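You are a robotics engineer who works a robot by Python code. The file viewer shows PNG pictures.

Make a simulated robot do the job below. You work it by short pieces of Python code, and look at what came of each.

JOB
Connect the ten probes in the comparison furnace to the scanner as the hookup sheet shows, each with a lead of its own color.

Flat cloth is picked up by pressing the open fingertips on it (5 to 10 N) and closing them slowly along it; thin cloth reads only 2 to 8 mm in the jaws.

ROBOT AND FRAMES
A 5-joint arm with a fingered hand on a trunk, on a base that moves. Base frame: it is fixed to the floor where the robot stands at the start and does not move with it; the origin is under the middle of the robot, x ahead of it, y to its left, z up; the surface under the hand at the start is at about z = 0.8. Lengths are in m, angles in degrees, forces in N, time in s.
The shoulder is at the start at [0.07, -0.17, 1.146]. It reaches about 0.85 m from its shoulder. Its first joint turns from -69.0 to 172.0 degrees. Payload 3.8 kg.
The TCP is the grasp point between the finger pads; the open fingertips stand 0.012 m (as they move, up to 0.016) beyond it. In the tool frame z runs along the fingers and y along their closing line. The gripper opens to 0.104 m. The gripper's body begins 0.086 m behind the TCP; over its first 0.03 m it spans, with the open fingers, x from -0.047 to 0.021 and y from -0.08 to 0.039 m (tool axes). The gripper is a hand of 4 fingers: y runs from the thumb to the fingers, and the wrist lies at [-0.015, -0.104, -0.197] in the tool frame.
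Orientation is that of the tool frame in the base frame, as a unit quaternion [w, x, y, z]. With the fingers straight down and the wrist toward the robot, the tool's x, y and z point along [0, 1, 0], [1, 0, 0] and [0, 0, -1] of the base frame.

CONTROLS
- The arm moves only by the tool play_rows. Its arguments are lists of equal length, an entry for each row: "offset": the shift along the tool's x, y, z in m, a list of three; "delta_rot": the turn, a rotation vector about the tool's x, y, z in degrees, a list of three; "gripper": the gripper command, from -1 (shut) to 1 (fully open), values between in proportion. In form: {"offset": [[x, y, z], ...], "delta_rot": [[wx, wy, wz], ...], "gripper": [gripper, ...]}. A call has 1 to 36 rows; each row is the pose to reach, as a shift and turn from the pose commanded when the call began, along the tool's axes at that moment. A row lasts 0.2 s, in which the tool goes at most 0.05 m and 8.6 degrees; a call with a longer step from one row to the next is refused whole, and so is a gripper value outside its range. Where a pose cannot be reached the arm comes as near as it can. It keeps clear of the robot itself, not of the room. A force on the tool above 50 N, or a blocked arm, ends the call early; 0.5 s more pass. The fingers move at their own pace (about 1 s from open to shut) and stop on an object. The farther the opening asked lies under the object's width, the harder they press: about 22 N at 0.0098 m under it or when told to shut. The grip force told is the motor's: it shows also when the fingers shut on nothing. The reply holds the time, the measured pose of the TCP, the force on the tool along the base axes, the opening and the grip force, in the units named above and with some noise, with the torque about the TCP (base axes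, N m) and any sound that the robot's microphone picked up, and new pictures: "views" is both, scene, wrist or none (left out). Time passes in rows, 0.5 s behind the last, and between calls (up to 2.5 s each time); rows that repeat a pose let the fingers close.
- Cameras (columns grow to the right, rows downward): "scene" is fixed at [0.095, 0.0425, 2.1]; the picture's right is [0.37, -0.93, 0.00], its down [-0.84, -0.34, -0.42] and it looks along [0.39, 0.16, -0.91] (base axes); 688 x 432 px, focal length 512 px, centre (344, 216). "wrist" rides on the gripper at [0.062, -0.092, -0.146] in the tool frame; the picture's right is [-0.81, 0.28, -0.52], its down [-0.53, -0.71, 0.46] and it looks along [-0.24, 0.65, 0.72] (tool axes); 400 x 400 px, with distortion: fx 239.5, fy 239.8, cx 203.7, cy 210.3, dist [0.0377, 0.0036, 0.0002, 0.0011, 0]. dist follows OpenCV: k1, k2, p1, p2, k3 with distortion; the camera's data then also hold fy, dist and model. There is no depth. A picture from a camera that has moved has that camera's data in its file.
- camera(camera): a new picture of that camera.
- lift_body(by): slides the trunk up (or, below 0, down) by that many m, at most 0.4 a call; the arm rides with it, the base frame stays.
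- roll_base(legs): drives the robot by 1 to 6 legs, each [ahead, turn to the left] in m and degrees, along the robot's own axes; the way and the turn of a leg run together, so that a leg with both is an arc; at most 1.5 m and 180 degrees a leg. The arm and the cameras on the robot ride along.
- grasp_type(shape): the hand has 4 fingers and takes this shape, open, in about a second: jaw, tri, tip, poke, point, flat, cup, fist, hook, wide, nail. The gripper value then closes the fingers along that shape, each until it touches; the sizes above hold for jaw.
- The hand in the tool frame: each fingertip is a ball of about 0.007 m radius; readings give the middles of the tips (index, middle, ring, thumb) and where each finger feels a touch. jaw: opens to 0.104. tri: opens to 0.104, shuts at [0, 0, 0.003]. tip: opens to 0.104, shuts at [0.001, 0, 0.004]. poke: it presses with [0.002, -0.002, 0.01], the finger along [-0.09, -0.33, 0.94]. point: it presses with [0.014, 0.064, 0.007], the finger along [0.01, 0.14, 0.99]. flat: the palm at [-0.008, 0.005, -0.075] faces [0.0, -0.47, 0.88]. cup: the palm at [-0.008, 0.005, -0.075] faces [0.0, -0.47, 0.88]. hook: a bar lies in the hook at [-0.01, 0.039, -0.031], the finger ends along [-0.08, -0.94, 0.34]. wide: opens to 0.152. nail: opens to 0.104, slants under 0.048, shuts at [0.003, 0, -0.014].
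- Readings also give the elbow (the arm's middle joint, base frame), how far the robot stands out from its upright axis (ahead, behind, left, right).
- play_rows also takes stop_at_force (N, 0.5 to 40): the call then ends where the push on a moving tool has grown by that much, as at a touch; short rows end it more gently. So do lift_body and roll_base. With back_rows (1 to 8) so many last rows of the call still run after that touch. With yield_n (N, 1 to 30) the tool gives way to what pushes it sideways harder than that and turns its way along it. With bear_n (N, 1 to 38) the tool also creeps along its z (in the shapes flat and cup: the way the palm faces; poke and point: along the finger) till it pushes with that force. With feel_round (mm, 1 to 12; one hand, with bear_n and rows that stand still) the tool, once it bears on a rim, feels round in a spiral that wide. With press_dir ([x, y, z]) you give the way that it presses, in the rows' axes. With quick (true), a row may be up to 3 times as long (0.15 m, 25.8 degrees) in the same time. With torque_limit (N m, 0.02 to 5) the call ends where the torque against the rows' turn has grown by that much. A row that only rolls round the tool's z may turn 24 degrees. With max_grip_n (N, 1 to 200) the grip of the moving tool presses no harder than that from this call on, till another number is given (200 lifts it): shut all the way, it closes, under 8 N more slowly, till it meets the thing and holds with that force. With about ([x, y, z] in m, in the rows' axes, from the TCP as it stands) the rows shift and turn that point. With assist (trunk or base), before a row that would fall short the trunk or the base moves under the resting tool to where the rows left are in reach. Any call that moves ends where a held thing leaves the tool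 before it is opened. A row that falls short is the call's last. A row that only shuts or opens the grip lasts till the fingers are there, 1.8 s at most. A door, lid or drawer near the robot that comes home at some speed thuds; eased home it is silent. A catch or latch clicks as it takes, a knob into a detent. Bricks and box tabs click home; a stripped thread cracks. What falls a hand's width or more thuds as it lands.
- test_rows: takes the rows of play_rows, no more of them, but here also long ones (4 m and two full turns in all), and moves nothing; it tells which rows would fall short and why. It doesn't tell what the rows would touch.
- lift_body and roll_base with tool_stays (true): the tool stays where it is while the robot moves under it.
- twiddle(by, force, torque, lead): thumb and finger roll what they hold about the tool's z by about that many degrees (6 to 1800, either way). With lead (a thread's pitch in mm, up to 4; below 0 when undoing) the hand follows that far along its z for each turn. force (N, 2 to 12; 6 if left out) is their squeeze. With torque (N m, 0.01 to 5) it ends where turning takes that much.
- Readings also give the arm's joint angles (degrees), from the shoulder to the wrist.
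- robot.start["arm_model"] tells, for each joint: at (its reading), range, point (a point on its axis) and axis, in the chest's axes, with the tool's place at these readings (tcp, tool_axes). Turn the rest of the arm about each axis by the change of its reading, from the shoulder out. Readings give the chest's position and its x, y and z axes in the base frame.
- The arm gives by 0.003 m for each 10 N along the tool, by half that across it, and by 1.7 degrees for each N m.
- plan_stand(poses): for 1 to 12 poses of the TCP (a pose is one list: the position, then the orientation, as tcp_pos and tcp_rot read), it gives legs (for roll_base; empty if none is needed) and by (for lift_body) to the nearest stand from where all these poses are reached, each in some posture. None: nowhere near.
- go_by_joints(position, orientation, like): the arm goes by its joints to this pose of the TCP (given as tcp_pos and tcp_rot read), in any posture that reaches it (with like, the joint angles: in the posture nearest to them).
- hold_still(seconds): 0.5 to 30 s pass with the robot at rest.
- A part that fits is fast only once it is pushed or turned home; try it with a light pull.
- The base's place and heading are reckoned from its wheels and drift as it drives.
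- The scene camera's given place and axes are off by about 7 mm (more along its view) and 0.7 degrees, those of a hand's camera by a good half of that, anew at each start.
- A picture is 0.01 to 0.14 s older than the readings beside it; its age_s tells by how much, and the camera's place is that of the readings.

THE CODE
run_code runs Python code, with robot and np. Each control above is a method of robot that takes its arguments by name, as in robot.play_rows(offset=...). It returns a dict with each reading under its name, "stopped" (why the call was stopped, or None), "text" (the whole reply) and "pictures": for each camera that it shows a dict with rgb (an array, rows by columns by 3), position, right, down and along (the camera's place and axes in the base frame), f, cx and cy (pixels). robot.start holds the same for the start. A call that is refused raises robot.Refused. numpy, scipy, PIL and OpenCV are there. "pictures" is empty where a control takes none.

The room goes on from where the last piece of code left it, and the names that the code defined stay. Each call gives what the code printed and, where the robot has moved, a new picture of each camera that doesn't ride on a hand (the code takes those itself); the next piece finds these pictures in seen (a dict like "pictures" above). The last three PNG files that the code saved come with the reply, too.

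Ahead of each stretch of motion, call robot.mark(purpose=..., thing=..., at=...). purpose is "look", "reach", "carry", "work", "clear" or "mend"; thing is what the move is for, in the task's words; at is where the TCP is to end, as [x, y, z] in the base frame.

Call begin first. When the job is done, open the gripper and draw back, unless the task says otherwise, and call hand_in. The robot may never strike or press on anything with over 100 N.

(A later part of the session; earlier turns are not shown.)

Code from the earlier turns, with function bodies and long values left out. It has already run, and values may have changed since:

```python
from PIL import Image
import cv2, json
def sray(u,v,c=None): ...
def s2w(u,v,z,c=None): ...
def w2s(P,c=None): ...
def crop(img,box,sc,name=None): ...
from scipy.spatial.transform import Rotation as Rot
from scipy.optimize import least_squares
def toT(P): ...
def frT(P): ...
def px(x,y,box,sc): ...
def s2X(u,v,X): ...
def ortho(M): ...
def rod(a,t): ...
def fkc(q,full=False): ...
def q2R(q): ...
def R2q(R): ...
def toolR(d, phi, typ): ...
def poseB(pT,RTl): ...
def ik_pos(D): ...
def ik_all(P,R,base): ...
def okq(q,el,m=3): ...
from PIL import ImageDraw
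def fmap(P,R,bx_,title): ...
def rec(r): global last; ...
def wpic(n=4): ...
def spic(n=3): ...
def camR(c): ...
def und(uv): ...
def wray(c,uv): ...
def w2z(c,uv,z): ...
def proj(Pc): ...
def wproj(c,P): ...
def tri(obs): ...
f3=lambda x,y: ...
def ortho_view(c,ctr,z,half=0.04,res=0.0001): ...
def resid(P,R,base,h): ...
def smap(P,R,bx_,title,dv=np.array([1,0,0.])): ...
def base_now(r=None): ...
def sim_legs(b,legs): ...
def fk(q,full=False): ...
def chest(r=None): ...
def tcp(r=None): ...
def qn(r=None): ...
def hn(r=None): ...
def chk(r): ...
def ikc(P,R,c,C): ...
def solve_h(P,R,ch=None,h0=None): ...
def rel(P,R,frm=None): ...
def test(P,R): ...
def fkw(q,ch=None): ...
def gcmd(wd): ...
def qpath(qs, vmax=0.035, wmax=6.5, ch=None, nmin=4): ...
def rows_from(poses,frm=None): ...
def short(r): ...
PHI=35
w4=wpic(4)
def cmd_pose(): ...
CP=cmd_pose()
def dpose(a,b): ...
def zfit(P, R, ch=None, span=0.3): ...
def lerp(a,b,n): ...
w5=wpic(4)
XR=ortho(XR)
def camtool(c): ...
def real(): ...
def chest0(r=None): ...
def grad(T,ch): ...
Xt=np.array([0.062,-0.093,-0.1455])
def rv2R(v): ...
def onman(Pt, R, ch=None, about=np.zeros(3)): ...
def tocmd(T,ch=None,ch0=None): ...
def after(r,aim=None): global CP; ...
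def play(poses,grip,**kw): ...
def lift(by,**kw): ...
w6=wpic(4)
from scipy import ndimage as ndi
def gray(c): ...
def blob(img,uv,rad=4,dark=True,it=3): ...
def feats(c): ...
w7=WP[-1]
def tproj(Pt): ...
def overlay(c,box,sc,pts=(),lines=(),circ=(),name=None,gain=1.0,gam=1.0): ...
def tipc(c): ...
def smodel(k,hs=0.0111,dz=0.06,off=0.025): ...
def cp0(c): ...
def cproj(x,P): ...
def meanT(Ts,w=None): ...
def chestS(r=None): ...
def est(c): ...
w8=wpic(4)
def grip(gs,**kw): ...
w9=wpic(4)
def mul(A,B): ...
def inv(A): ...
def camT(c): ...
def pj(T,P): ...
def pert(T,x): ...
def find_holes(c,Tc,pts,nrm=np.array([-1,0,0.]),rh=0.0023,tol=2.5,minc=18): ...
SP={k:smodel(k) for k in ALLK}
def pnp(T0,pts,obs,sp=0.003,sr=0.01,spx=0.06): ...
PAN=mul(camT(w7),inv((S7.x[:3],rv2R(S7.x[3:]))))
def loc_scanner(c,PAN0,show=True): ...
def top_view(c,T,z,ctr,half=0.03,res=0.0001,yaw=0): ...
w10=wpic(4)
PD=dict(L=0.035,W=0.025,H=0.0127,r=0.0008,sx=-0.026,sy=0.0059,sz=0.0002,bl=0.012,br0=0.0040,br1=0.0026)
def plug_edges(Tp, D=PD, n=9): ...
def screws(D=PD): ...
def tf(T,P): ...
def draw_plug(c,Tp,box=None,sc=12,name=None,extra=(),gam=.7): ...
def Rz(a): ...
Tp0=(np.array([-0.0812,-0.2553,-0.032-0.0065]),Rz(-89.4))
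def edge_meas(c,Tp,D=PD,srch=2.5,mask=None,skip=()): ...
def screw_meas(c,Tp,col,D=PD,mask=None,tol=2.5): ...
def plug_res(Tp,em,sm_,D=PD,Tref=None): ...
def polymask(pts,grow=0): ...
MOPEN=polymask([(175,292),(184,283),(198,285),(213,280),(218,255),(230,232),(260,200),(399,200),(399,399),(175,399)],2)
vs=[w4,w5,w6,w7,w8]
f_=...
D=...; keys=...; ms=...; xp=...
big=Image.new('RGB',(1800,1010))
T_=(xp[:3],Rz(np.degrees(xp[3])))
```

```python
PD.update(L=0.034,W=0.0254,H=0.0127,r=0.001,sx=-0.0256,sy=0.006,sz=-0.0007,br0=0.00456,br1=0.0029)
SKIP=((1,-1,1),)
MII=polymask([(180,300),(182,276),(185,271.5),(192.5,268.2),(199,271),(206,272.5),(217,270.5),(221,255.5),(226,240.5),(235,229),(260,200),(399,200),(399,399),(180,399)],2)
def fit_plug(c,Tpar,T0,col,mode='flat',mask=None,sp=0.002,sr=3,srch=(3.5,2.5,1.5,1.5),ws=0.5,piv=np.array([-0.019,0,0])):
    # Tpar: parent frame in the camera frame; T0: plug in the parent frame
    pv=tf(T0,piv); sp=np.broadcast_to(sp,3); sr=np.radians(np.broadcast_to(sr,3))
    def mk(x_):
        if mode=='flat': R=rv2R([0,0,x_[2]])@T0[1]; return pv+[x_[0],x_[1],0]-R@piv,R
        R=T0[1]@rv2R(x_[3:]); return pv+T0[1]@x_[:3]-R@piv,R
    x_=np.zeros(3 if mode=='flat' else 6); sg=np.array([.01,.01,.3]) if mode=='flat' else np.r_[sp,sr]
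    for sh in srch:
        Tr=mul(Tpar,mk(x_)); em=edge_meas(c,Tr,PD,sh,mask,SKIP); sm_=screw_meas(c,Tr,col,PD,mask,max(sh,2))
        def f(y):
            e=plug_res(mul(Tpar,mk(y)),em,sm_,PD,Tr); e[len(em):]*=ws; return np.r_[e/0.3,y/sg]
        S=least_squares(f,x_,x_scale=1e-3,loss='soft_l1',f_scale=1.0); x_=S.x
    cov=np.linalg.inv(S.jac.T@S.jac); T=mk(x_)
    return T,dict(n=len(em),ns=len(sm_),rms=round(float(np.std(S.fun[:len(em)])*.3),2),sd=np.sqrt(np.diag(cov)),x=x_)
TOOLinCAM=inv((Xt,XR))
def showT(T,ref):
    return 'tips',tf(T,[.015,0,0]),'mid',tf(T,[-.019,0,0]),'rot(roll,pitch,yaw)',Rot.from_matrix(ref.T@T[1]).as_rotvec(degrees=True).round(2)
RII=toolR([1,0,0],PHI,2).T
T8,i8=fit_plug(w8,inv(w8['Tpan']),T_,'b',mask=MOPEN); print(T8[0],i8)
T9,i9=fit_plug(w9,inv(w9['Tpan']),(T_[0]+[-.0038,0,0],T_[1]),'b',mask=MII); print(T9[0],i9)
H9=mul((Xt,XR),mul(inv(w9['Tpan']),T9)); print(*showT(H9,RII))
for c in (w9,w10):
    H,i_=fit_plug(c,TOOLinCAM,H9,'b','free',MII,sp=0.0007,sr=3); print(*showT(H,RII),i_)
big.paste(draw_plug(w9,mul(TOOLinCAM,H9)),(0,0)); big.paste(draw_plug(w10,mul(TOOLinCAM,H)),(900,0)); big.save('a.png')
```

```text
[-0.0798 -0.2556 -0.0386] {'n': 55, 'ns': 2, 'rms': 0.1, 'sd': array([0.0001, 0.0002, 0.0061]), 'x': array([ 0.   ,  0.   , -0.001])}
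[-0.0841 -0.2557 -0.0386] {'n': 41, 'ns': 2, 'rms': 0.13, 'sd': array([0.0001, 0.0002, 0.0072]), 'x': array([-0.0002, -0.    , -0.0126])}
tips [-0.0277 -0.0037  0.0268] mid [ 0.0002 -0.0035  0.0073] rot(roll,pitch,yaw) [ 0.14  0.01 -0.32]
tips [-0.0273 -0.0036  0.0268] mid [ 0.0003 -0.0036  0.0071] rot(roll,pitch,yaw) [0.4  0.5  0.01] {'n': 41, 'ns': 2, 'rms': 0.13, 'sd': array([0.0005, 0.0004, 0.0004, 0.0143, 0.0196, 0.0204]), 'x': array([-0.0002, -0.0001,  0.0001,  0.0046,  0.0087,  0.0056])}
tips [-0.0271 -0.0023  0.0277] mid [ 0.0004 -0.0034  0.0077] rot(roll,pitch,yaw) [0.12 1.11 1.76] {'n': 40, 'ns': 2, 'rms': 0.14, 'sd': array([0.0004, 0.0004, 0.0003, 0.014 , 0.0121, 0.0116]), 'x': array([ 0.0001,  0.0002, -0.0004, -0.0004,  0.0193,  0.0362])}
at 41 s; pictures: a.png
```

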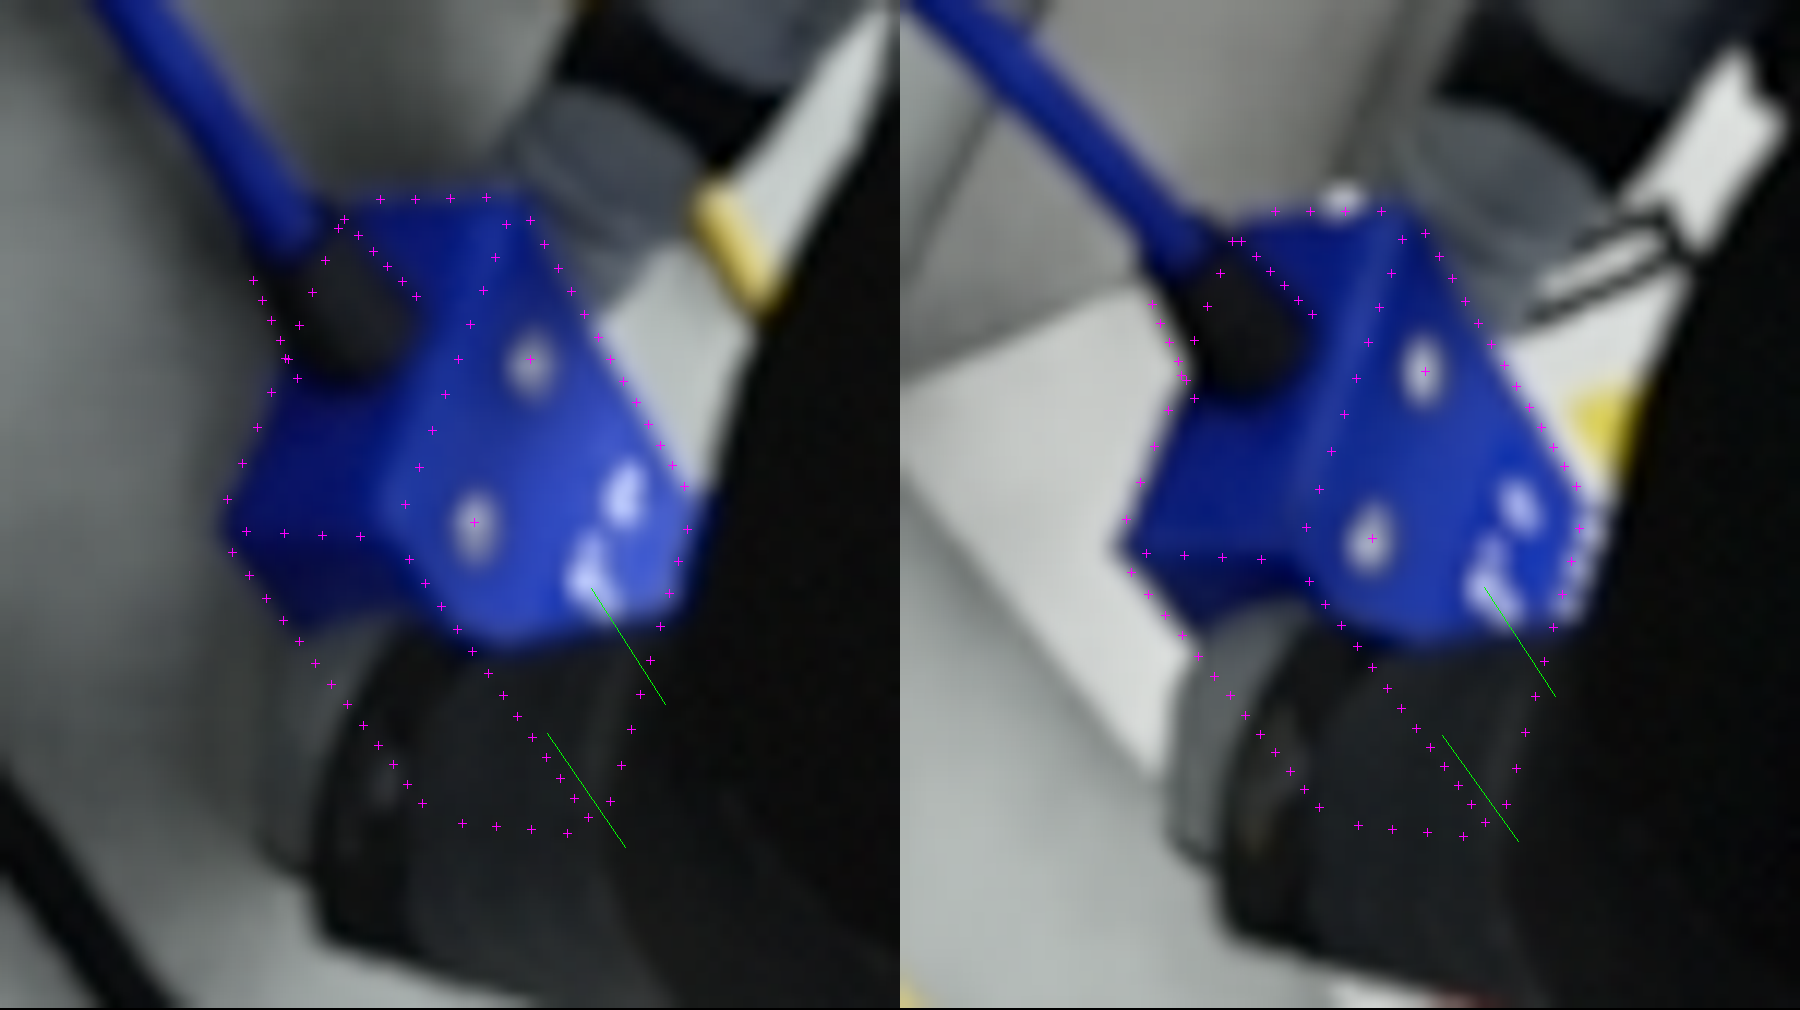

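```python
HANDP=np.array([[0,0.02,0.004,.008],[0,-0.02,0.003,.009],[0.004,0.04,-0.03,.011],[0.006,0.035,-0.07,.014],[-0.011,0.025,-0.022,.01],[-0.028,0.025,-0.028,.01],[-0.033,0.025,-0.07,.014],[-0.03,-0.02,-0.1,.02],[0,-0.035,-0.03,.013],[0.005,-0.04,-0.07,.02],[0.064,-0.1,-0.155,.028],[-0.015,-0.1044,-0.1973,.06]])
def boxd(P,lo,hi): 
    d=np.maximum(np.array(lo)-P,P-np.array(hi)); return np.where((d>0).any(-1),np.linalg.norm(np.clip(d,0,None),axis=-1),d.max(-1))
OFF=np.zeros(3)   # odometry minus world, roughly
def clear(T,H=None,q=None,ch=None):
    P=tf(T,HANDP[:,:3]); r_=HANDP[:,3]
    if H is not None: P=np.r_[P,tf(mul(T,H),[[.013,.0055,0],[.013,-.0055,0]])]; r_=np.r_[r_,.002,.002]
    if q is not None:
        c,C=ch or chest(); _,_,el,W,_=fk(q,True); P=np.r_[P,[c+C@el,c+C@(el+W)/2]]; r_=np.r_[r_,.06,.05]
    P=P-OFF
    d={'table':boxd(P,[.295,-.52,.7],[1,2,.8]),'scan':boxd(P,[.762,.035,.8],[1,.345,.967]),'furn':boxd(P,[.825,.375,.8],[1,.69,.975]),
       'probeU':boxd(P,[.752,.415,.892],[.83,.655,.918]),'probeL':boxd(P,[.722,.39,.832],[.83,.63,.858]),
       'sheet':np.where((P[:,1]<-.05)&(P[:,2]<1.03),(.772+(P[:,2]-.8)*.4-P[:,0])*.93,1)}
    return {k:(round(float((v-r_).min()),3),int((v-r_).argmin())) for k,v in d.items()}
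def minclear(poses,H=None,Q=None,ch=None):
    cs=[clear(T,H,None if Q is None else Q[i],ch) for i,T in enumerate(poses)]
    return {k:min((c_[k][0],c_[k][1],i) for i,c_ in enumerate(cs)) for k in cs[0]}
def sockT(PANx,n): return mul(PANx,((SP[f'{n}+']+SP[f'{n}-'])/2,np.eye(3)))
TIP=np.array([0.015,0,0])
def ins_pose(Sk,H,gap,dy=0,dz=0,ch=None):
    # tool pose that puts the pin tips 'gap' in front of the socket's face
    R=Sk[1]@H[1].T; return onman(tf(Sk,[-gap,dy,dz]),R,ch,about=tf(H,TIP))
def plug_err(Sk,T,H):
    X_=mul(inv(Sk),mul(T,H)); return tf(X_,TIP),Rot.from_matrix(X_[1]).as_rotvec(degrees=True).round(2)
PAN=loc_scanner(w10,PAN); Sk=sockT(PAN,10); H10=H
for gp_ in (0.014,0,-0.015): print(gp_,plug_err(Sk,ins_pose(Sk,H,gp_),H))
Tt=ins_pose(Sk,H,0.014); qt=ikc(*Tt,*chest())[0]; print(qt)
Q=qpath([qn(),qt]); poses=[fkw(q) for q in Q]; print(np.array([T[0] for T in poses])); print(minclear(poses,H,Q))
def testp(poses):
    o,d=rows_from([tocmd(T) for T in poses],CP); return robot.test_rows(offset=o,delta_rot=d,gripper=[-1]*len(o))['text'].split('\n')[0]
print(testp(poses))
```

```text
holes ['3+', '3-', '4+', '4-', '5+', '5-', '7+', '7-', '8+', '8-', '9+', '9-'] max err 0.09 panel [0.761  0.3001 0.8443] [0.16 0.16 0.65]
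0.014 (array([-0.014, -0.   ,  0.   ]), array([-1.91,  2.85,  1.07]))
0 (array([ 0., -0.,  0.]), array([-1.09,  1.69,  0.65]))
-0.015 (array([ 0.015,  0.   , -0.   ]), array([-0.21,  0.35,  0.14]))
[-36.7304  53.4201  80.5106  -2.5951  11.4364]
[[0.688  0.0659 0.9658]
 [0.6945 0.0676 0.9567]
 [0.7034 0.0701 0.9435]
 [0.7111 0.0724 0.9311]
 [0.7176 0.0746 0.9193]
 [0.7228 0.0766 0.9083]
 [0.7268 0.0783 0.8981]
 [0.7295 0.0798 0.8887]
 [0.7309 0.0809 0.8802]
 [0.731  0.0817 0.8726]
 [0.7297 0.082  0.8661]
 [0.7272 0.0818 0.8607]
 [0.7233 0.081  0.8565]
 [0.7182 0.0796 0.8536]
 [0.714  0.0783 0.8524]
 [0.7117 0.0775 0.8521]]
{'table': (0.04, 0, 14), 'scan': (-0.004, 5, 7), 'furn': (0.242, 3, 6), 'probeU': (0.264, 3, 8), 'probeL': (0.247, 3, 9), 'sheet': (0.94, 11, 0)}
every row is in reach
at 41 s; pictures: scene
```

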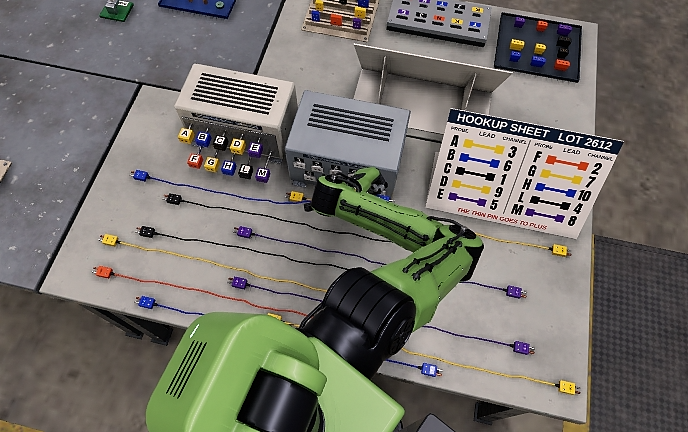

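```python
from scipy.interpolate import CubicSpline
def jac(q,ch):
    p0=fkw(q,ch)[0]; return np.stack([(fkw(q+1e-3*e,ch)[0]-p0)/1e-3 for e in np.eye(5)],1)
def qpos(q,P,ch):
    q=np.array(q,float)
    for i in range(12):
        e=P-fkw(q,ch)[0]
        if np.linalg.norm(e)<2e-5: break
        J=jac(q,ch); dq=np.linalg.pinv(J)@e; q+=dq*min(1,8/np.abs(dq).max())
    return q
def cpath(q0,q1,bulge=(0,0,0),ch=None,vmax=0.035,wmax=6.5,mix=1.0,b2=(0,0,0)):
    # joints blend from q0 to q1 while the TCP follows a straight line plus a bow
    ch=ch or chest(); p0,p1=fkw(q0,ch)[0],fkw(q1,ch)[0]; qs=[]; corr=np.zeros(5)
    for u in np.linspace(0,1,13):
        ql=q0+(q1-q0)*u; P=p0+(p1-p0)*u; P=mix*P+(1-mix)*fkw(ql,ch)[0]+np.array(bulge)*4*u*(1-u)+np.array(b2)*6.75*u*u*(1-u)
        qs.append(qpos(ql,P,ch))
    Q=qpath(qs,vmax,wmax,ch); return Q,[fkw(q,ch) for q in Q]
Q,poses=cpath(qn(),qt,b2=(-0.008,0,0)); poses[-1]=Tt
print(np.c_[np.array([T[0] for T in poses]),Q]); print(minclear(poses,H,Q)); print(testp(poses))
```

```text
[[   0.6851    0.0652    0.9679  -16.0728   48.7379  105.3127 -102.2696   58.8474]
 [   0.686     0.0658    0.9628  -17.4295   49.0251  105.5336  -99.1953   56.5658]
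 [   0.6872    0.0666    0.9554  -19.5382   49.5261  105.8373  -94.4789   53.2621]
 [   0.6881    0.0673    0.9482  -21.7298   50.1263  106.0704  -89.6026   50.107 ]
 [   0.6887    0.0681    0.9411  -23.9669   50.8204  106.1866  -84.5565   47.0695]
 [   0.6893    0.0688    0.9342  -26.2258   51.6087  106.1426  -79.3161   44.136 ]
 [   0.6899    0.0695    0.9273  -28.4788   52.4846  105.8995  -73.8604   41.2885]
 [   0.6904    0.0703    0.9205  -30.6964   53.4353  105.419   -68.1624   38.507 ]
 [   0.6911    0.071     0.9137  -32.8459   54.44    104.6589  -62.1861   35.7711]
 [   0.6919    0.0717    0.9069  -34.8865   55.463   103.5679  -55.8786   33.0522]
 [   0.693     0.0724    0.8999  -36.7639   56.4471  102.0754  -49.1585   30.3115]
 [   0.6944    0.0732    0.8927  -38.3971   57.2994  100.0751  -41.8986   27.4931]
 [   0.6963    0.074     0.885   -39.6487   57.8582   97.3907  -33.8995   24.5052]
 [   0.6992    0.0749    0.8763  -40.2399   57.8128   93.6895  -24.8524   21.1542]
 [   0.7035    0.076     0.866   -39.638    56.6147   88.423   -14.434    17.0768]
 [   0.7087    0.0769    0.8571  -37.9653   54.6981   83.4283   -6.6265   13.4925]
 [   0.7117    0.0775    0.8521  -36.7304   53.4201   80.5106   -2.5951   11.4364]]
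{'table': (0.04, 0, 16), 'scan': (0.012, 13, 16), 'furn': (0.261, 3, 5), 'probeU': (0.278, 3, 8), 'probeL': (0.262, 3, 10), 'sheet': (0.94, 11, 0)}
every row is in reach
at 41 s; pictures: scene
```

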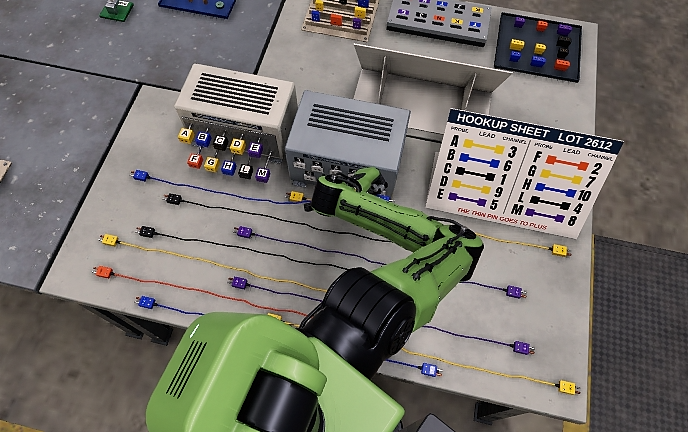

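```python
r=play(poses,-1)
w11=wpic(4); crop(w11['rgb'],(0,0,400,400),3,'a.png')
PAN=loc_scanner(w11,PAN); Sk=sockT(PAN,10)
H,i_=fit_plug(w11,TOOLinCAM,H10,'b','free',MII,sp=0.0007,sr=3); print(*showT(H,RII),i_)
print(plug_err(Sk,est(w11),H))
draw_plug(w11,mul(TOOLinCAM,H),name='b.png',extra=pj(w11['Tpan'],[SP['10+'],SP['10-']]))
```

```text
{'clock': 44.6, 'grip_width': 0.0228, 'finger_force': 9.9, 'wrist_force': [0.0, -0.4, -0.7], 'ft_torque': [-0.01, 0.03, 0.01]} tcp [0.7124 0.0752 0.8531] q [-37.1  53.8  80.5  -2.3  11.8] h0.275
    touch : [[0.0002, 0.0135, 0.0045], None, None, [-0.0011, -0.0117, 0.0028]]
    joints allow a turn about the tool's z of : [0.0, 0.0]
  real [0.7101 0.0761 0.8516] tilt [ 0.0202 -0.0092] res0 0.11 err [-0.0017 -0.0014 -0.0005] [-0.13  0.17  0.17]
holes ['1-'] max err 0.00 panel [0.7602 0.3005 0.8443] [0.16 0.17 0.73]
tips [-0.028  -0.0036  0.027 ] mid [-0.0001 -0.0032  0.0076] rot(roll,pitch,yaw) [ 4.01 -0.19 -0.72] {'n': 36, 'ns': 2, 'rms': 0.21, 'sd': array([0.0005, 0.0004, 0.0004, 0.0209, 0.0207, 0.0197]), 'x': array([ 0.0003,  0.0002,  0.0003,  0.068 , -0.0237, -0.0426])}
(array([-0.0135, -0.0034,  0.0015]), array([ 1.84,  1.64, -1.36]))
at 45 s; pictures: scene, a.png, b.png
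```

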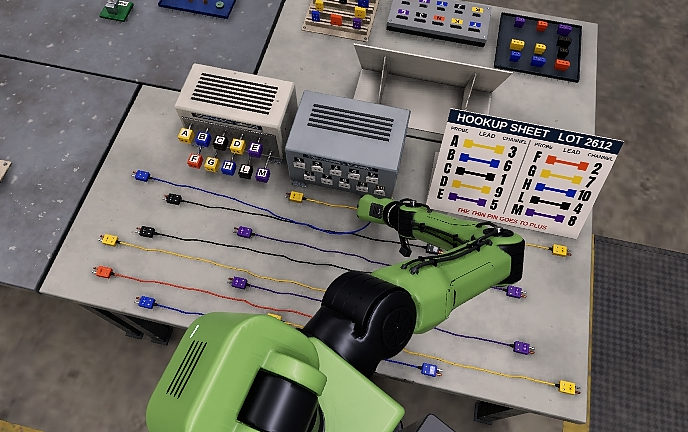

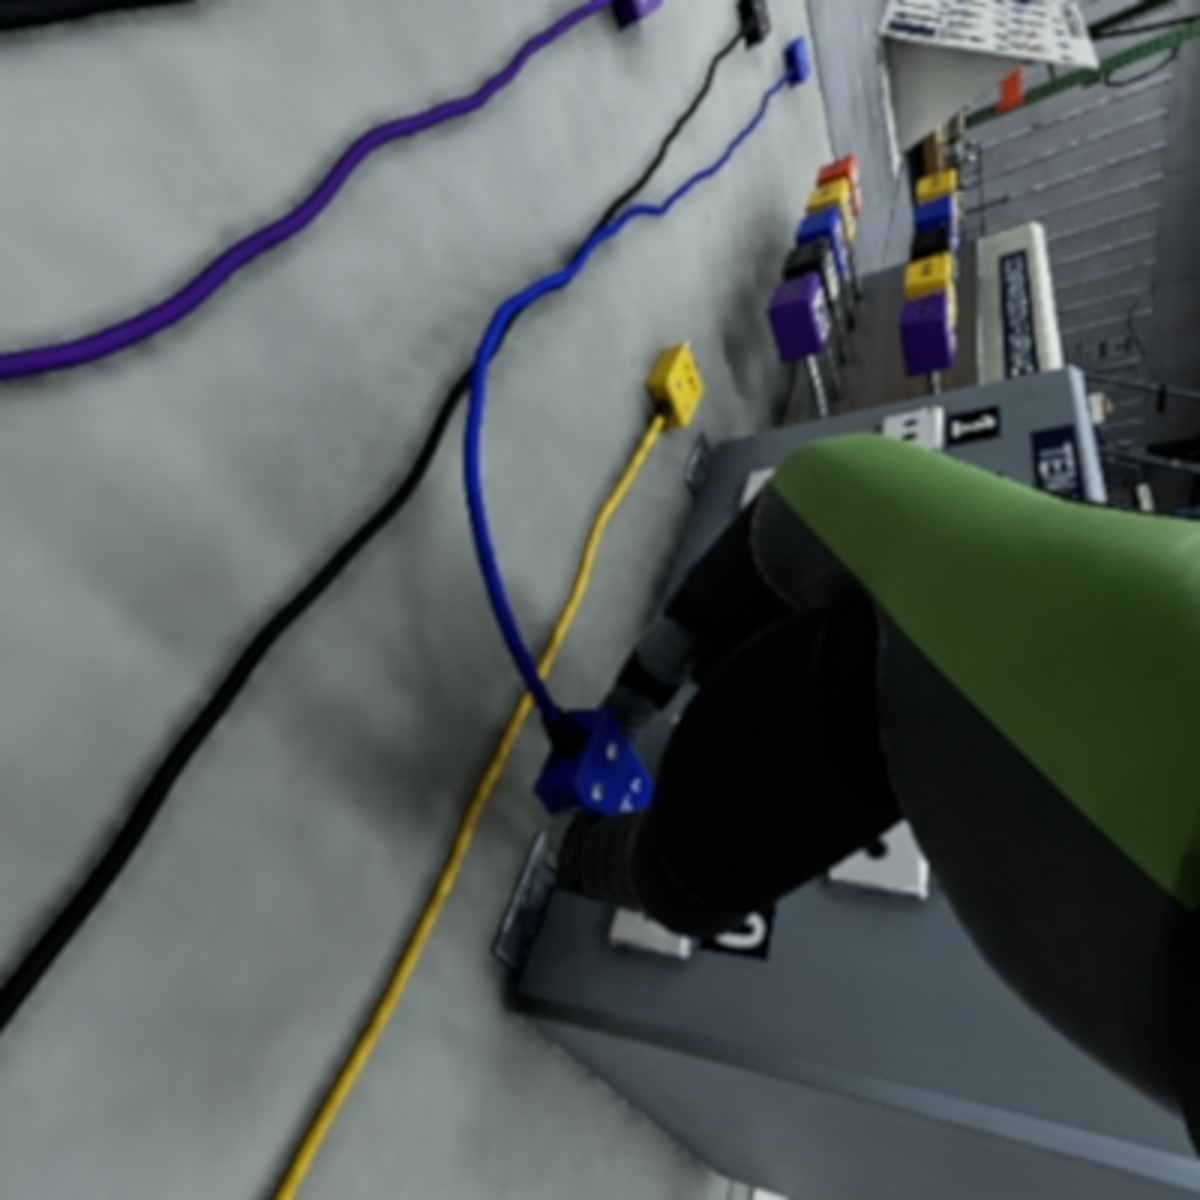

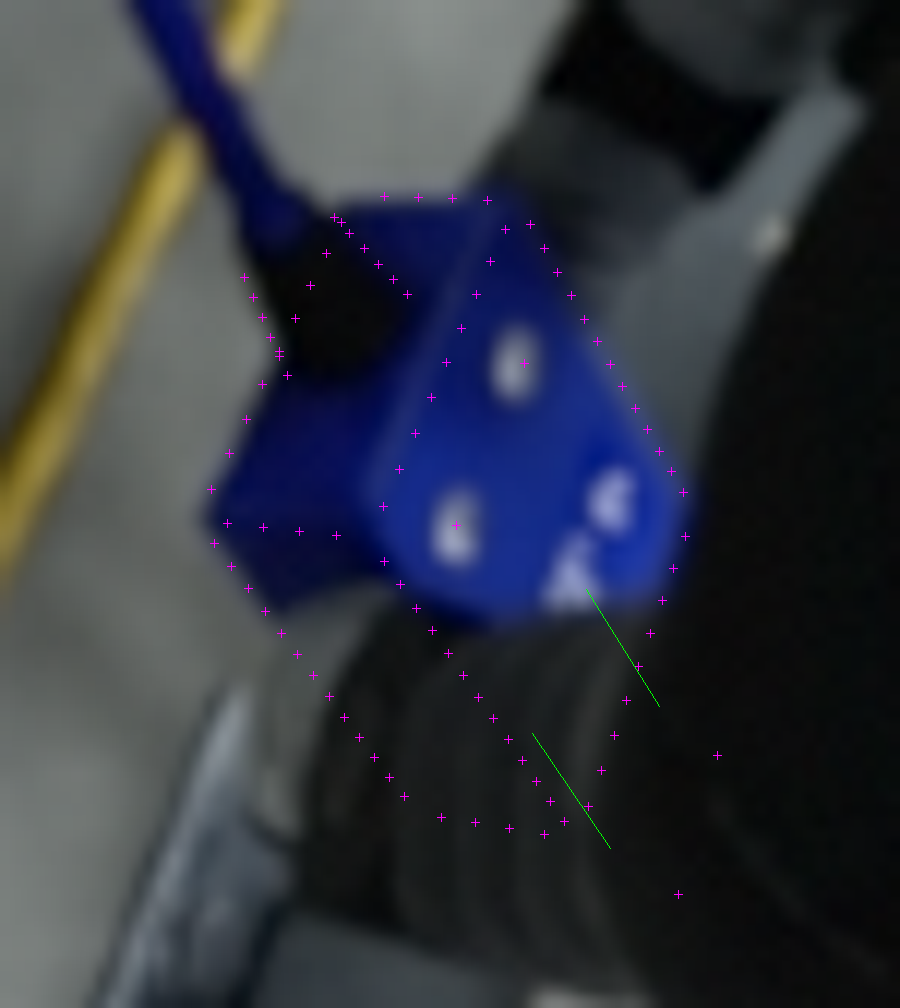

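```python
def face_view(c,T,X,y0,y1,z0,z1,res=0.0002):
    Y,Z=np.meshgrid(np.arange(y0,y1,-res)-res/2,np.arange(z1,z0,-res)-res/2); P=np.stack([0*Y+X,Y,Z],-1); uv=pj(T,P).astype(np.float32)
    return cv2.remap(np.asarray(c['rgb'],np.float32),uv[...,0],uv[...,1],cv2.INTER_CUBIC)
def gridim(a,y0,z1,res,step=0.01,gam=.7):
    im=Image.fromarray((255*np.clip(a/255,0,1)**gam).astype(np.uint8)); d=ImageDraw.Draw(im)
    for y in np.arange(np.floor(y0/step)*step,y0-im.width*res,-step):
        X=(y0-y)/res; d.line([X,0,X,8],fill=(255,0,0)); d.text((X+1,8),f'{y*1000:.0f}',fill=(255,0,0))
    for z in np.arange(np.floor(z1/step)*step,z1-im.height*res,-step):
        Y=(z1-z)/res; d.line([0,Y,8,Y],fill=(255,0,0)); d.text((10,Y-5),f'{z*1000:.0f}',fill=(255,0,0))
    return im
big=Image.new('RGB',(1800,1800))
for i,c in enumerate((w5,w8,w10,w7)):
    big.paste(gridim(face_view(c,c['Tpan'],0.006,-0.1,-0.28,-0.05,0.13),-0.1,0.13,0.0002),((i%2)*900,(i//2)*900))
big.save('a.png')
big=Image.new('RGB',(1800,1200))
for i,c in enumerate((w5,w8,w7)):
    big.paste(gridim(face_view(c,c['Tpan'],0.0,-0.105,-0.15+.0,-0.0225,0.0225,0.000075),-0.105,0.0225,0.000075,0.005),(i*600,0))
    big.paste(gridim(face_view(c,c['Tpan'],0.0,-0.1275,-0.1725,0.0375,0.0825,0.000075),-0.1275,0.0825,0.000075,0.005),(i*600,600))
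big.save('b.png')
for c in (w9,w10,w11): print([blob(np.asarray(c['rgb'])[...,1],uv,3.5,False).round(2) for uv in ((203,250),(198.6,263.3),(211.2,260.5))])
```

```text
[array([203.82, 250.01]), array([199.13, 263.2 ]), array([211.52, 260.91])]
[array([203.06, 249.54]), array([198.68, 263.65]), array([211.19, 260.77])]
[array([203.31, 250.18]), array([198.34, 264.11]), array([211.41, 261.37])]
at 45 s; pictures: a.png, b.png
```

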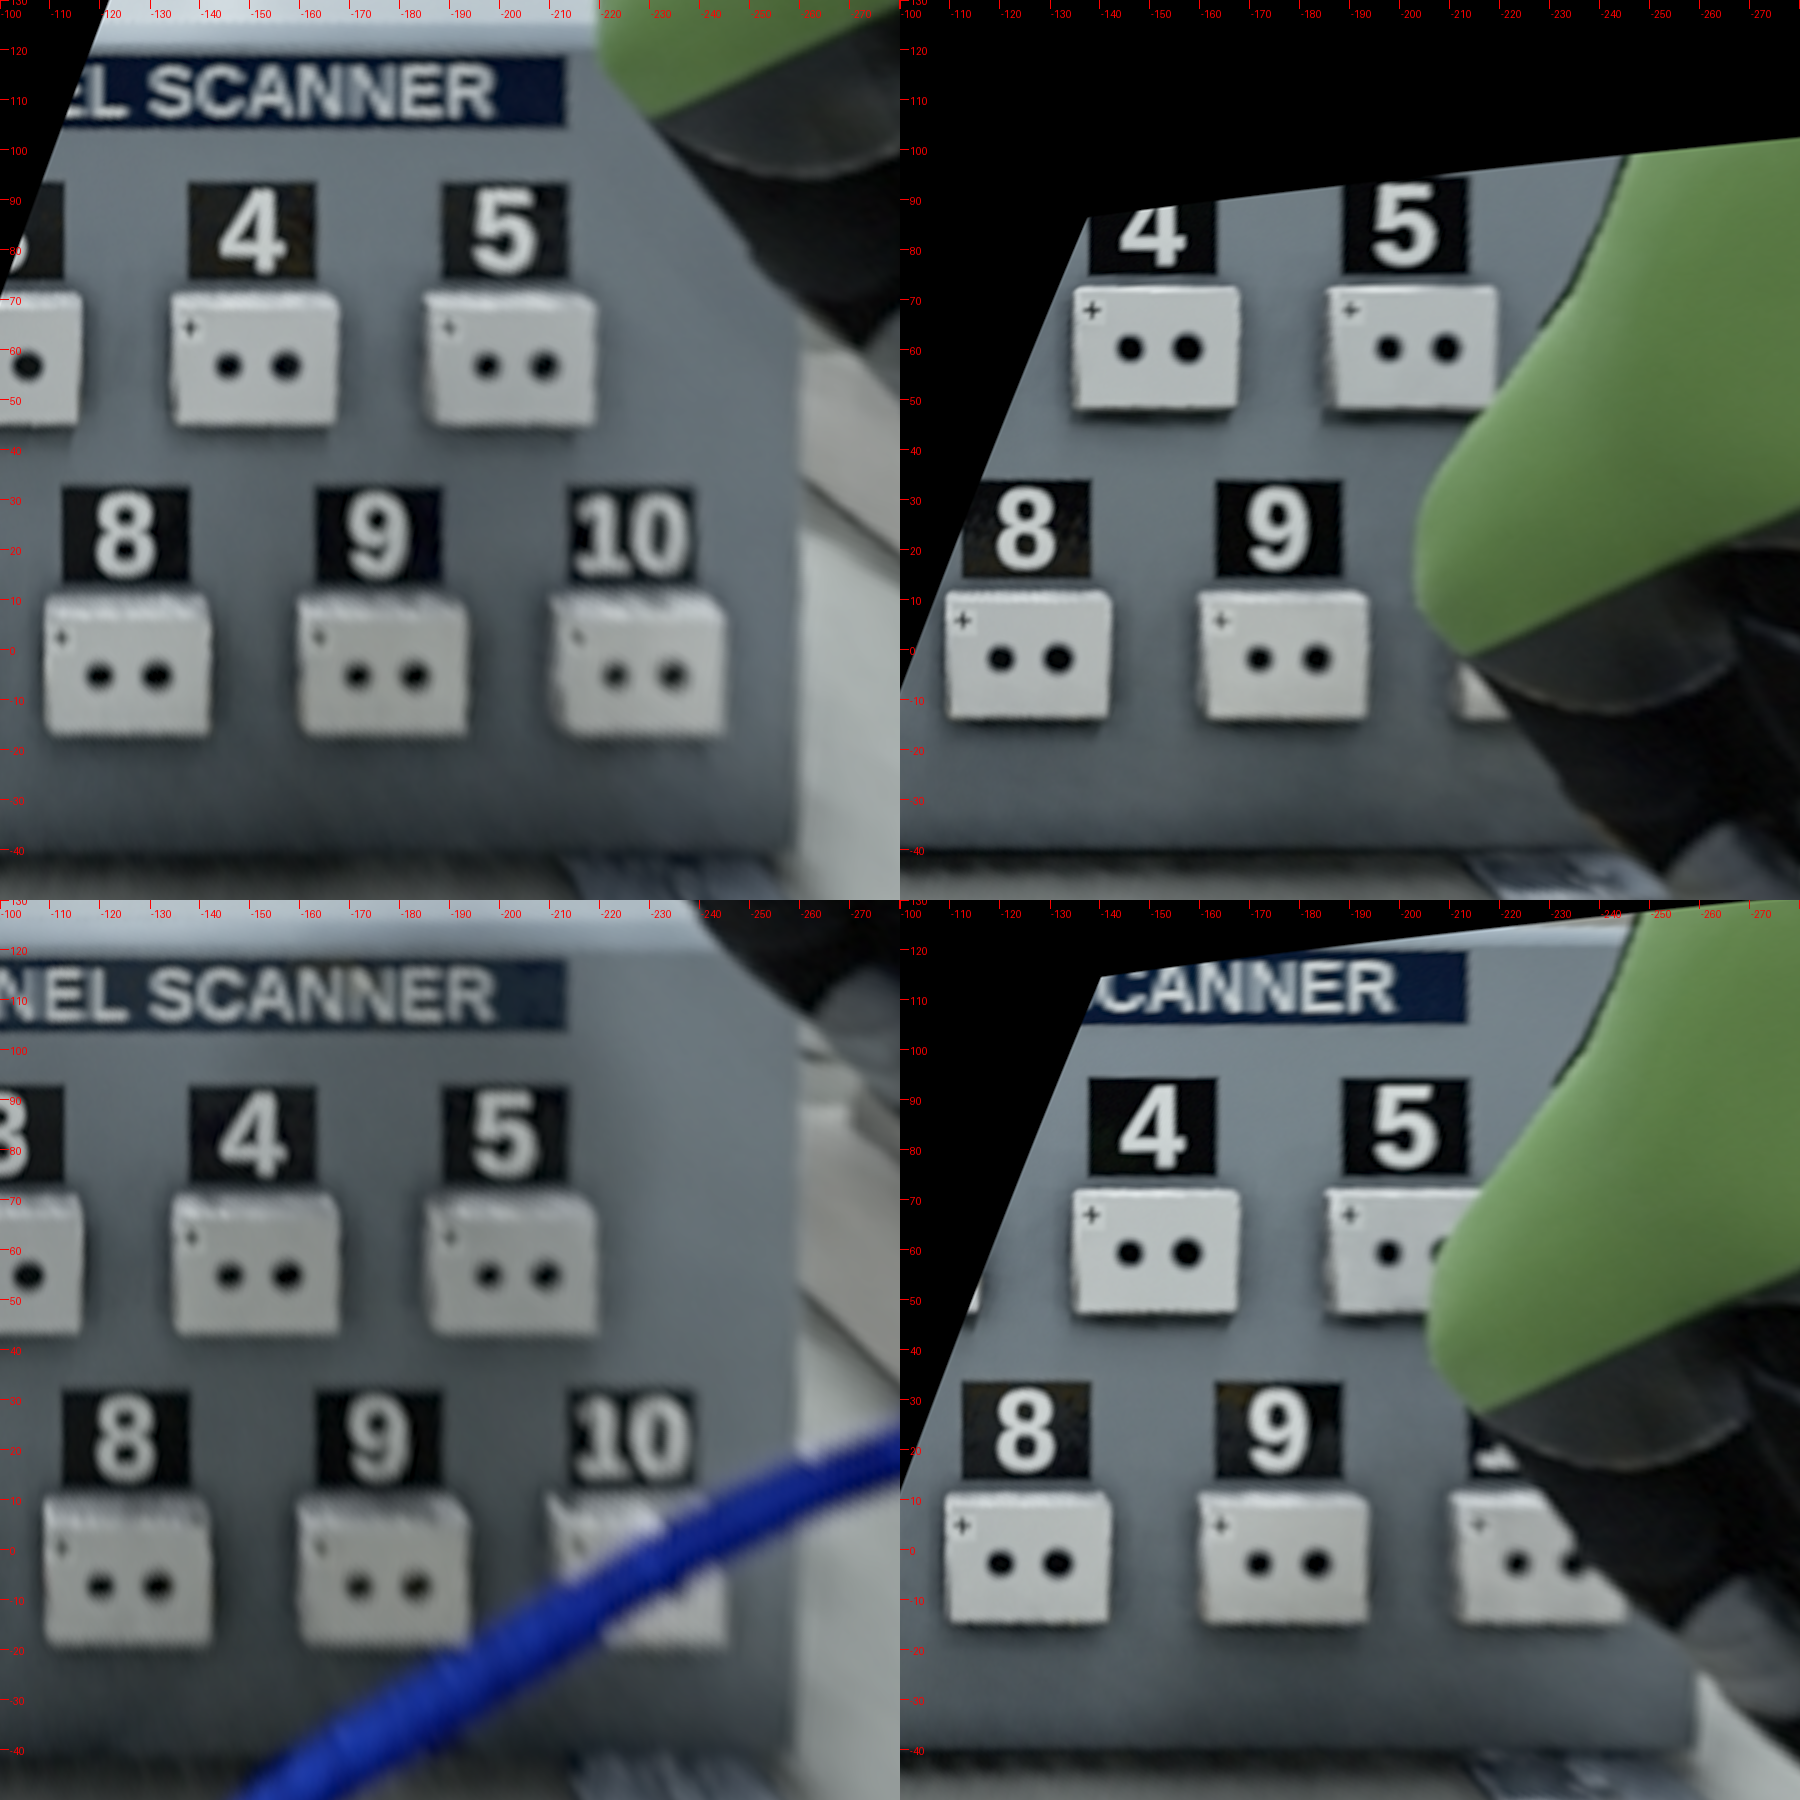

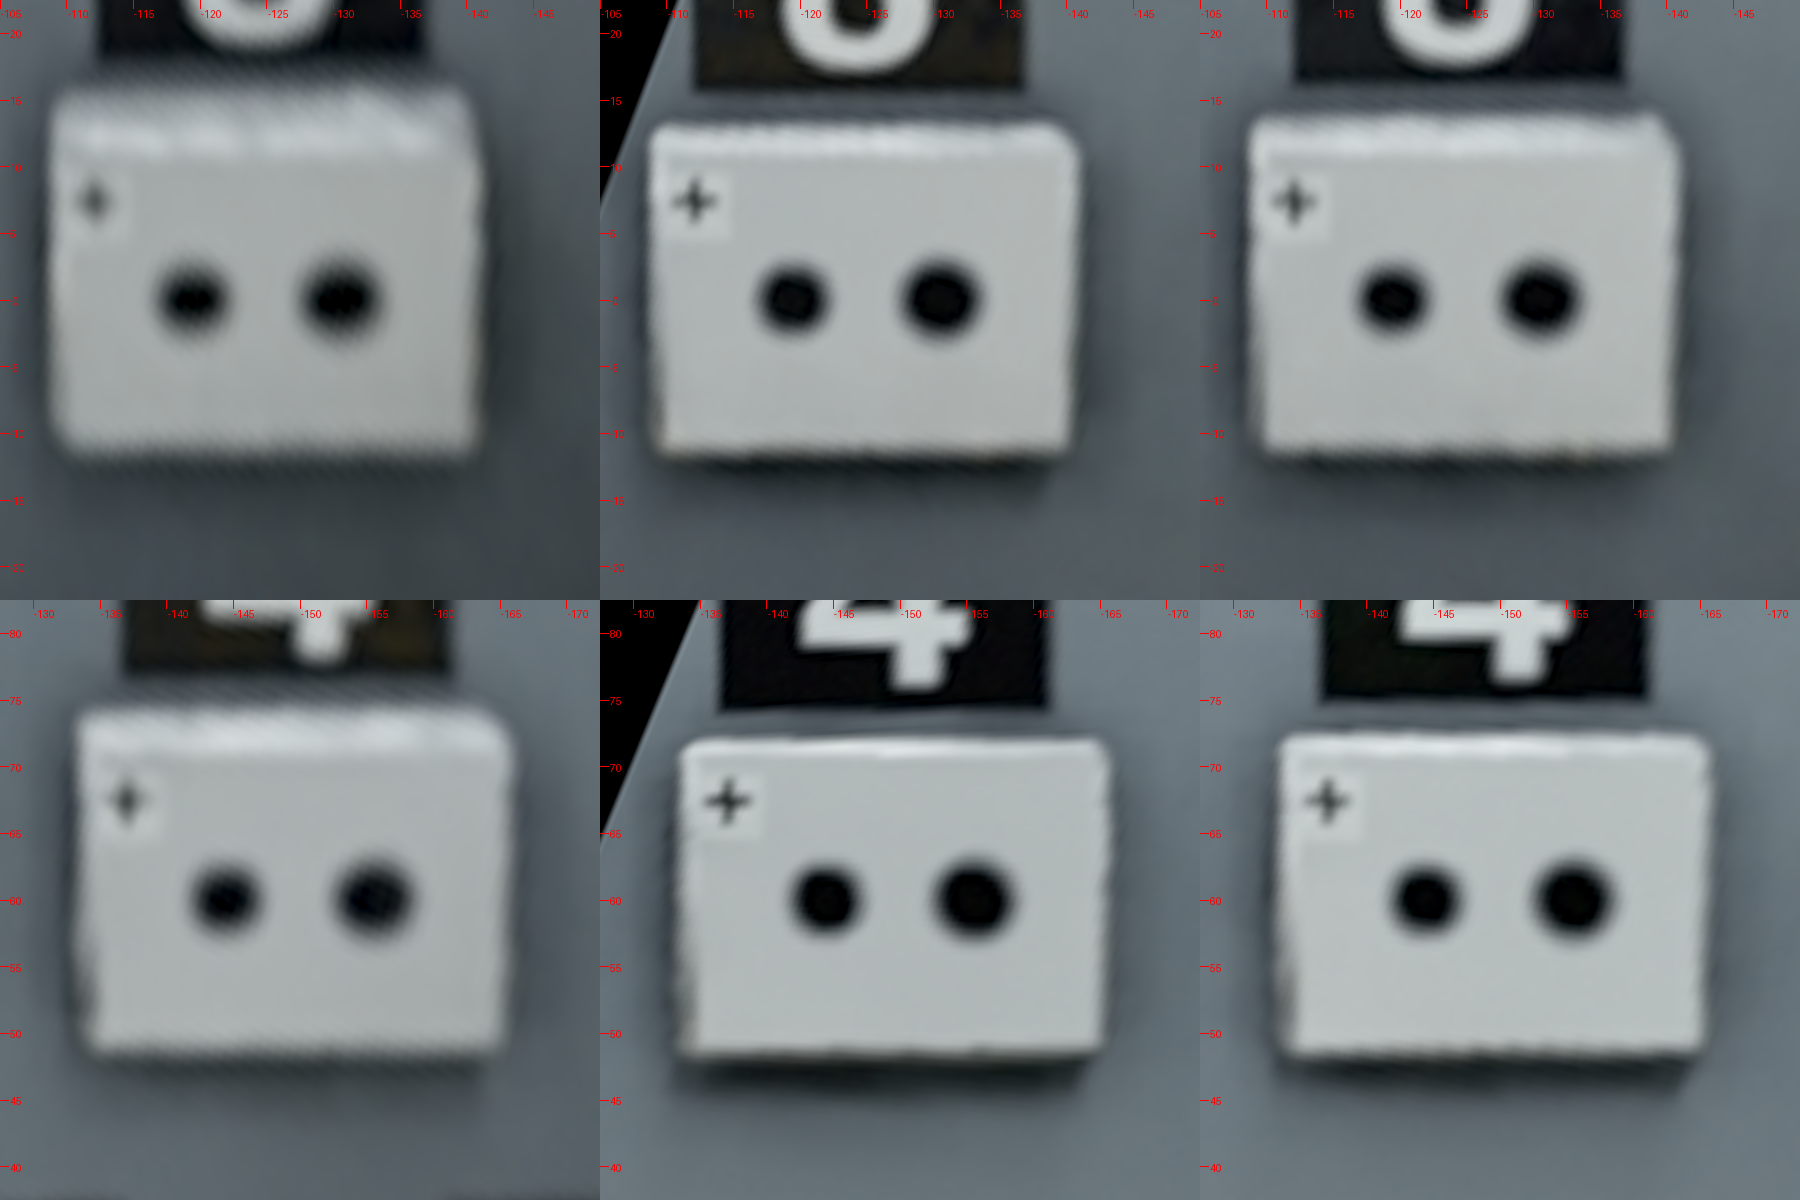

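```python
MHAND=polymask(np.array([(600,700),(690,555),(770,470),(800,440),(870,430),(960,460),(1050,490),(1200,515),(1200,1130),(1120,1085),(1000,980),(930,890),(900,825),(830,862),(760,905),(720,940),(680,938),(640,914),(555,892),(540,850),(550,815),(600,810),(650,810),(640,740)])/3,3)
MHANDO=polymask(np.array([(595,700),(690,555),(770,470),(800,440),(870,430),(960,460),(1050,490),(1200,515),(1200,1130),(1120,1085),(1000,980),(930,890),(900,825),(830,875),(760,940),(720,972),(640,968),(545,945),(525,880),(550,845),(630,840),(650,770),(620,725)])/3,3)
SD=dict(XL=0.0039,lw=0.013,l0=0.0145,l1=0.034,bw=0.016,bh=0.012,t0=0.105,t1=0.1195,tw=0.1)
def seg(a,b,nin,n,pol,tag,m=0.002):
    a,b=np.array(a,float),np.array(b,float); L=np.linalg.norm(b-a); e=(b-a)/L
    return [(a+e*t,e,np.array(nin,float),pol,tag) for t in np.linspace(m,L-m,n)]
def rect(X,yc,hw,z0,z1,pol,tag,n=(5,4)):
    return seg([X,yc-hw,z1],[X,yc+hw,z1],[0,0,-1],n[0],pol,tag+'t')+seg([X,yc-hw,z0],[X,yc+hw,z0],[0,0,1],n[0],pol,tag+'b')+seg([X,yc+hw,z0],[X,yc+hw,z1],[0,-1,0],n[1],pol,tag+'l')+seg([X,yc-hw,z0],[X,yc-hw,z1],[0,1,0],n[1],pol,tag+'r')
def scan_edges(cam,D=SD):
    E=[]
    for n in range(1,11):
        _,y,z=(SP[f'{n}+']+SP[f'{n}-'])/2
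        for e in rect(D['XL'],y,D['lw'],z+D['l0'],z+D['l1'],-1,f'L{n}'):
            if e[4][-1]=='b' and (cam[2]-z)/-cam[0]<0.1: continue
            E.append(e)
        for e in rect(0.0005,y,D['bw'],z-D['bh'],z+D['bh'],1,f'B{n}'):
            if (cam-e[0])@e[2]>0.01: E.append(e)       # only the far, unshaded rims
    E+=rect(D['XL'],-0.1125,D['tw'],D['t0'],D['t1'],-1,'T',(20,3))
    return E
def emeas(c,Tc,E,srch,mask=None,minm=5):
    P=np.array([e[0] for e in E]); ok=((P-Tc[0])@Tc[1])[:,2]>0.04
    uv=pj(Tc,P); tg=pj(Tc,P+1e-4*np.array([e[1] for e in E]))-uv; tg/=np.linalg.norm(tg,axis=1)[:,None]; nr=np.c_[-tg[:,1],tg[:,0]]
    sg=np.sign(((pj(Tc,P+1e-4*np.array([e[2] for e in E]))-uv)*nr).sum(1)); nr*=sg[:,None]
    img=np.asarray(c['rgb'],np.float32); s_=np.arange(-srch-2,srch+2.01,.25); res=[]
    for i,e in enumerate(E):
        if not ok[i] or min(uv[i])<4 or max(uv[i])>395: continue
        if mask is not None and mask[int(round(uv[i,1])),int(round(uv[i,0]))]: continue
        g_=uv[i]+s_[:,None,None]*nr[i]+np.array([-.7,0,.7])[None,:,None]*tg[i]
        I=cv2.remap(img,g_[...,0].astype(np.float32),g_[...,1].astype(np.float32),cv2.INTER_CUBIC).mean(1)
        dI=ndi.gaussian_filter1d(I,1.5,axis=0,order=1)*4; m=dI.mean(1)*e[3] if e[3] else np.linalg.norm(dI,axis=1)/1.5
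        pk=[j for j in range(3,len(m)-3) if m[j]>=m[j-1] and m[j]>=m[j+1] and abs(s_[j])<=srch and m[j]>minm]
        if not pk: continue
        j=max(pk,key=lambda j:min(m[j],25)*np.exp(-.5*(s_[j]/(srch*.6))**2))
        off=s_[j]+.25*.5*(m[j-1]-m[j+1])/(m[j-1]-2*m[j]+m[j+1]-1e-9)
        res.append((i,uv[i]+off*nr[i],nr[i],min(1,m[j]/18)))
    return res
def eres(Tc,E,em):
    if not em: return np.zeros(0)
    uv=pj(Tc,np.array([E[i][0] for i,_,_,_ in em])); return np.array([w_*(u-m)@n for u,(i,m,n,w_) in zip(uv,em)])
vs=[w4,w5,w6,w7,w8,w10]; keys=list(SD); xs=np.array([SD[k] for k in keys])
for it in range(3):
    D=dict(zip(keys,xs)); ms=[emeas(c,c['Tpan'],scan_edges(c['Tpan'][0],D),1.5,MHANDO) for c in vs]; E0=[[e[4] for e in scan_edges(c['Tpan'][0],D)] for c in vs]
    S=least_squares(lambda y:np.concatenate([eres(c['Tpan'],scan_edges(c['Tpan'][0],dict(zip(keys,y))),m) for c,m in zip(vs,ms)]),xs,x_scale=1e-3,loss='soft_l1',f_scale=.15,diff_step=1e-5); xs=S.x
    print(np.median(np.abs(S.fun)).round(3),len(S.fun),dict(zip(keys,(xs*1000).round(2).tolist())))
SD.update(zip(keys,xs))
def show_edges(c,Tc,E,em=(),box=(0,0,400,400),sc=4,name='a.png',pts=()):
    P=np.array([e[0] for e in E]); ok=((P-Tc[0])@Tc[1])[:,2]>0.04
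    return overlay(c,box,sc,pts=list(pj(Tc,P)[ok])+list(pts),circ=[(m[1],.5) for m in em],name=name,gam=.7)
T0=mul(inv(mul(camT(w10),inv(w10['Tpan']))),camT(w11)); show_edges(w11,T0,scan_edges(T0[0]),box=(180,100,400,340),sc=7,pts=pj(T0,list(SP.values())))
```

```text
0.106 874 {'XL': 3.92, 'lw': 12.77, 'l0': 14.72, 'l1': 34.28, 'bw': 15.64, 'bh': 11.52, 't0': 104.81, 't1': 119.47, 'tw': 99.75}
0.103 860 {'XL': 3.93, 'lw': 12.77, 'l0': 14.74, 'l1': 34.28, 'bw': 15.64, 'bh': 11.53, 't0': 104.81, 't1': 119.48, 'tw': 99.76}
0.104 860 {'XL': 3.93, 'lw': 12.76, 'l0': 14.74, 'l1': 34.28, 'bw': 15.65, 'bh': 11.53, 't0': 104.81, 't1': 119.47, 'tw': 99.75}
at 45 s; pictures: a.png
```

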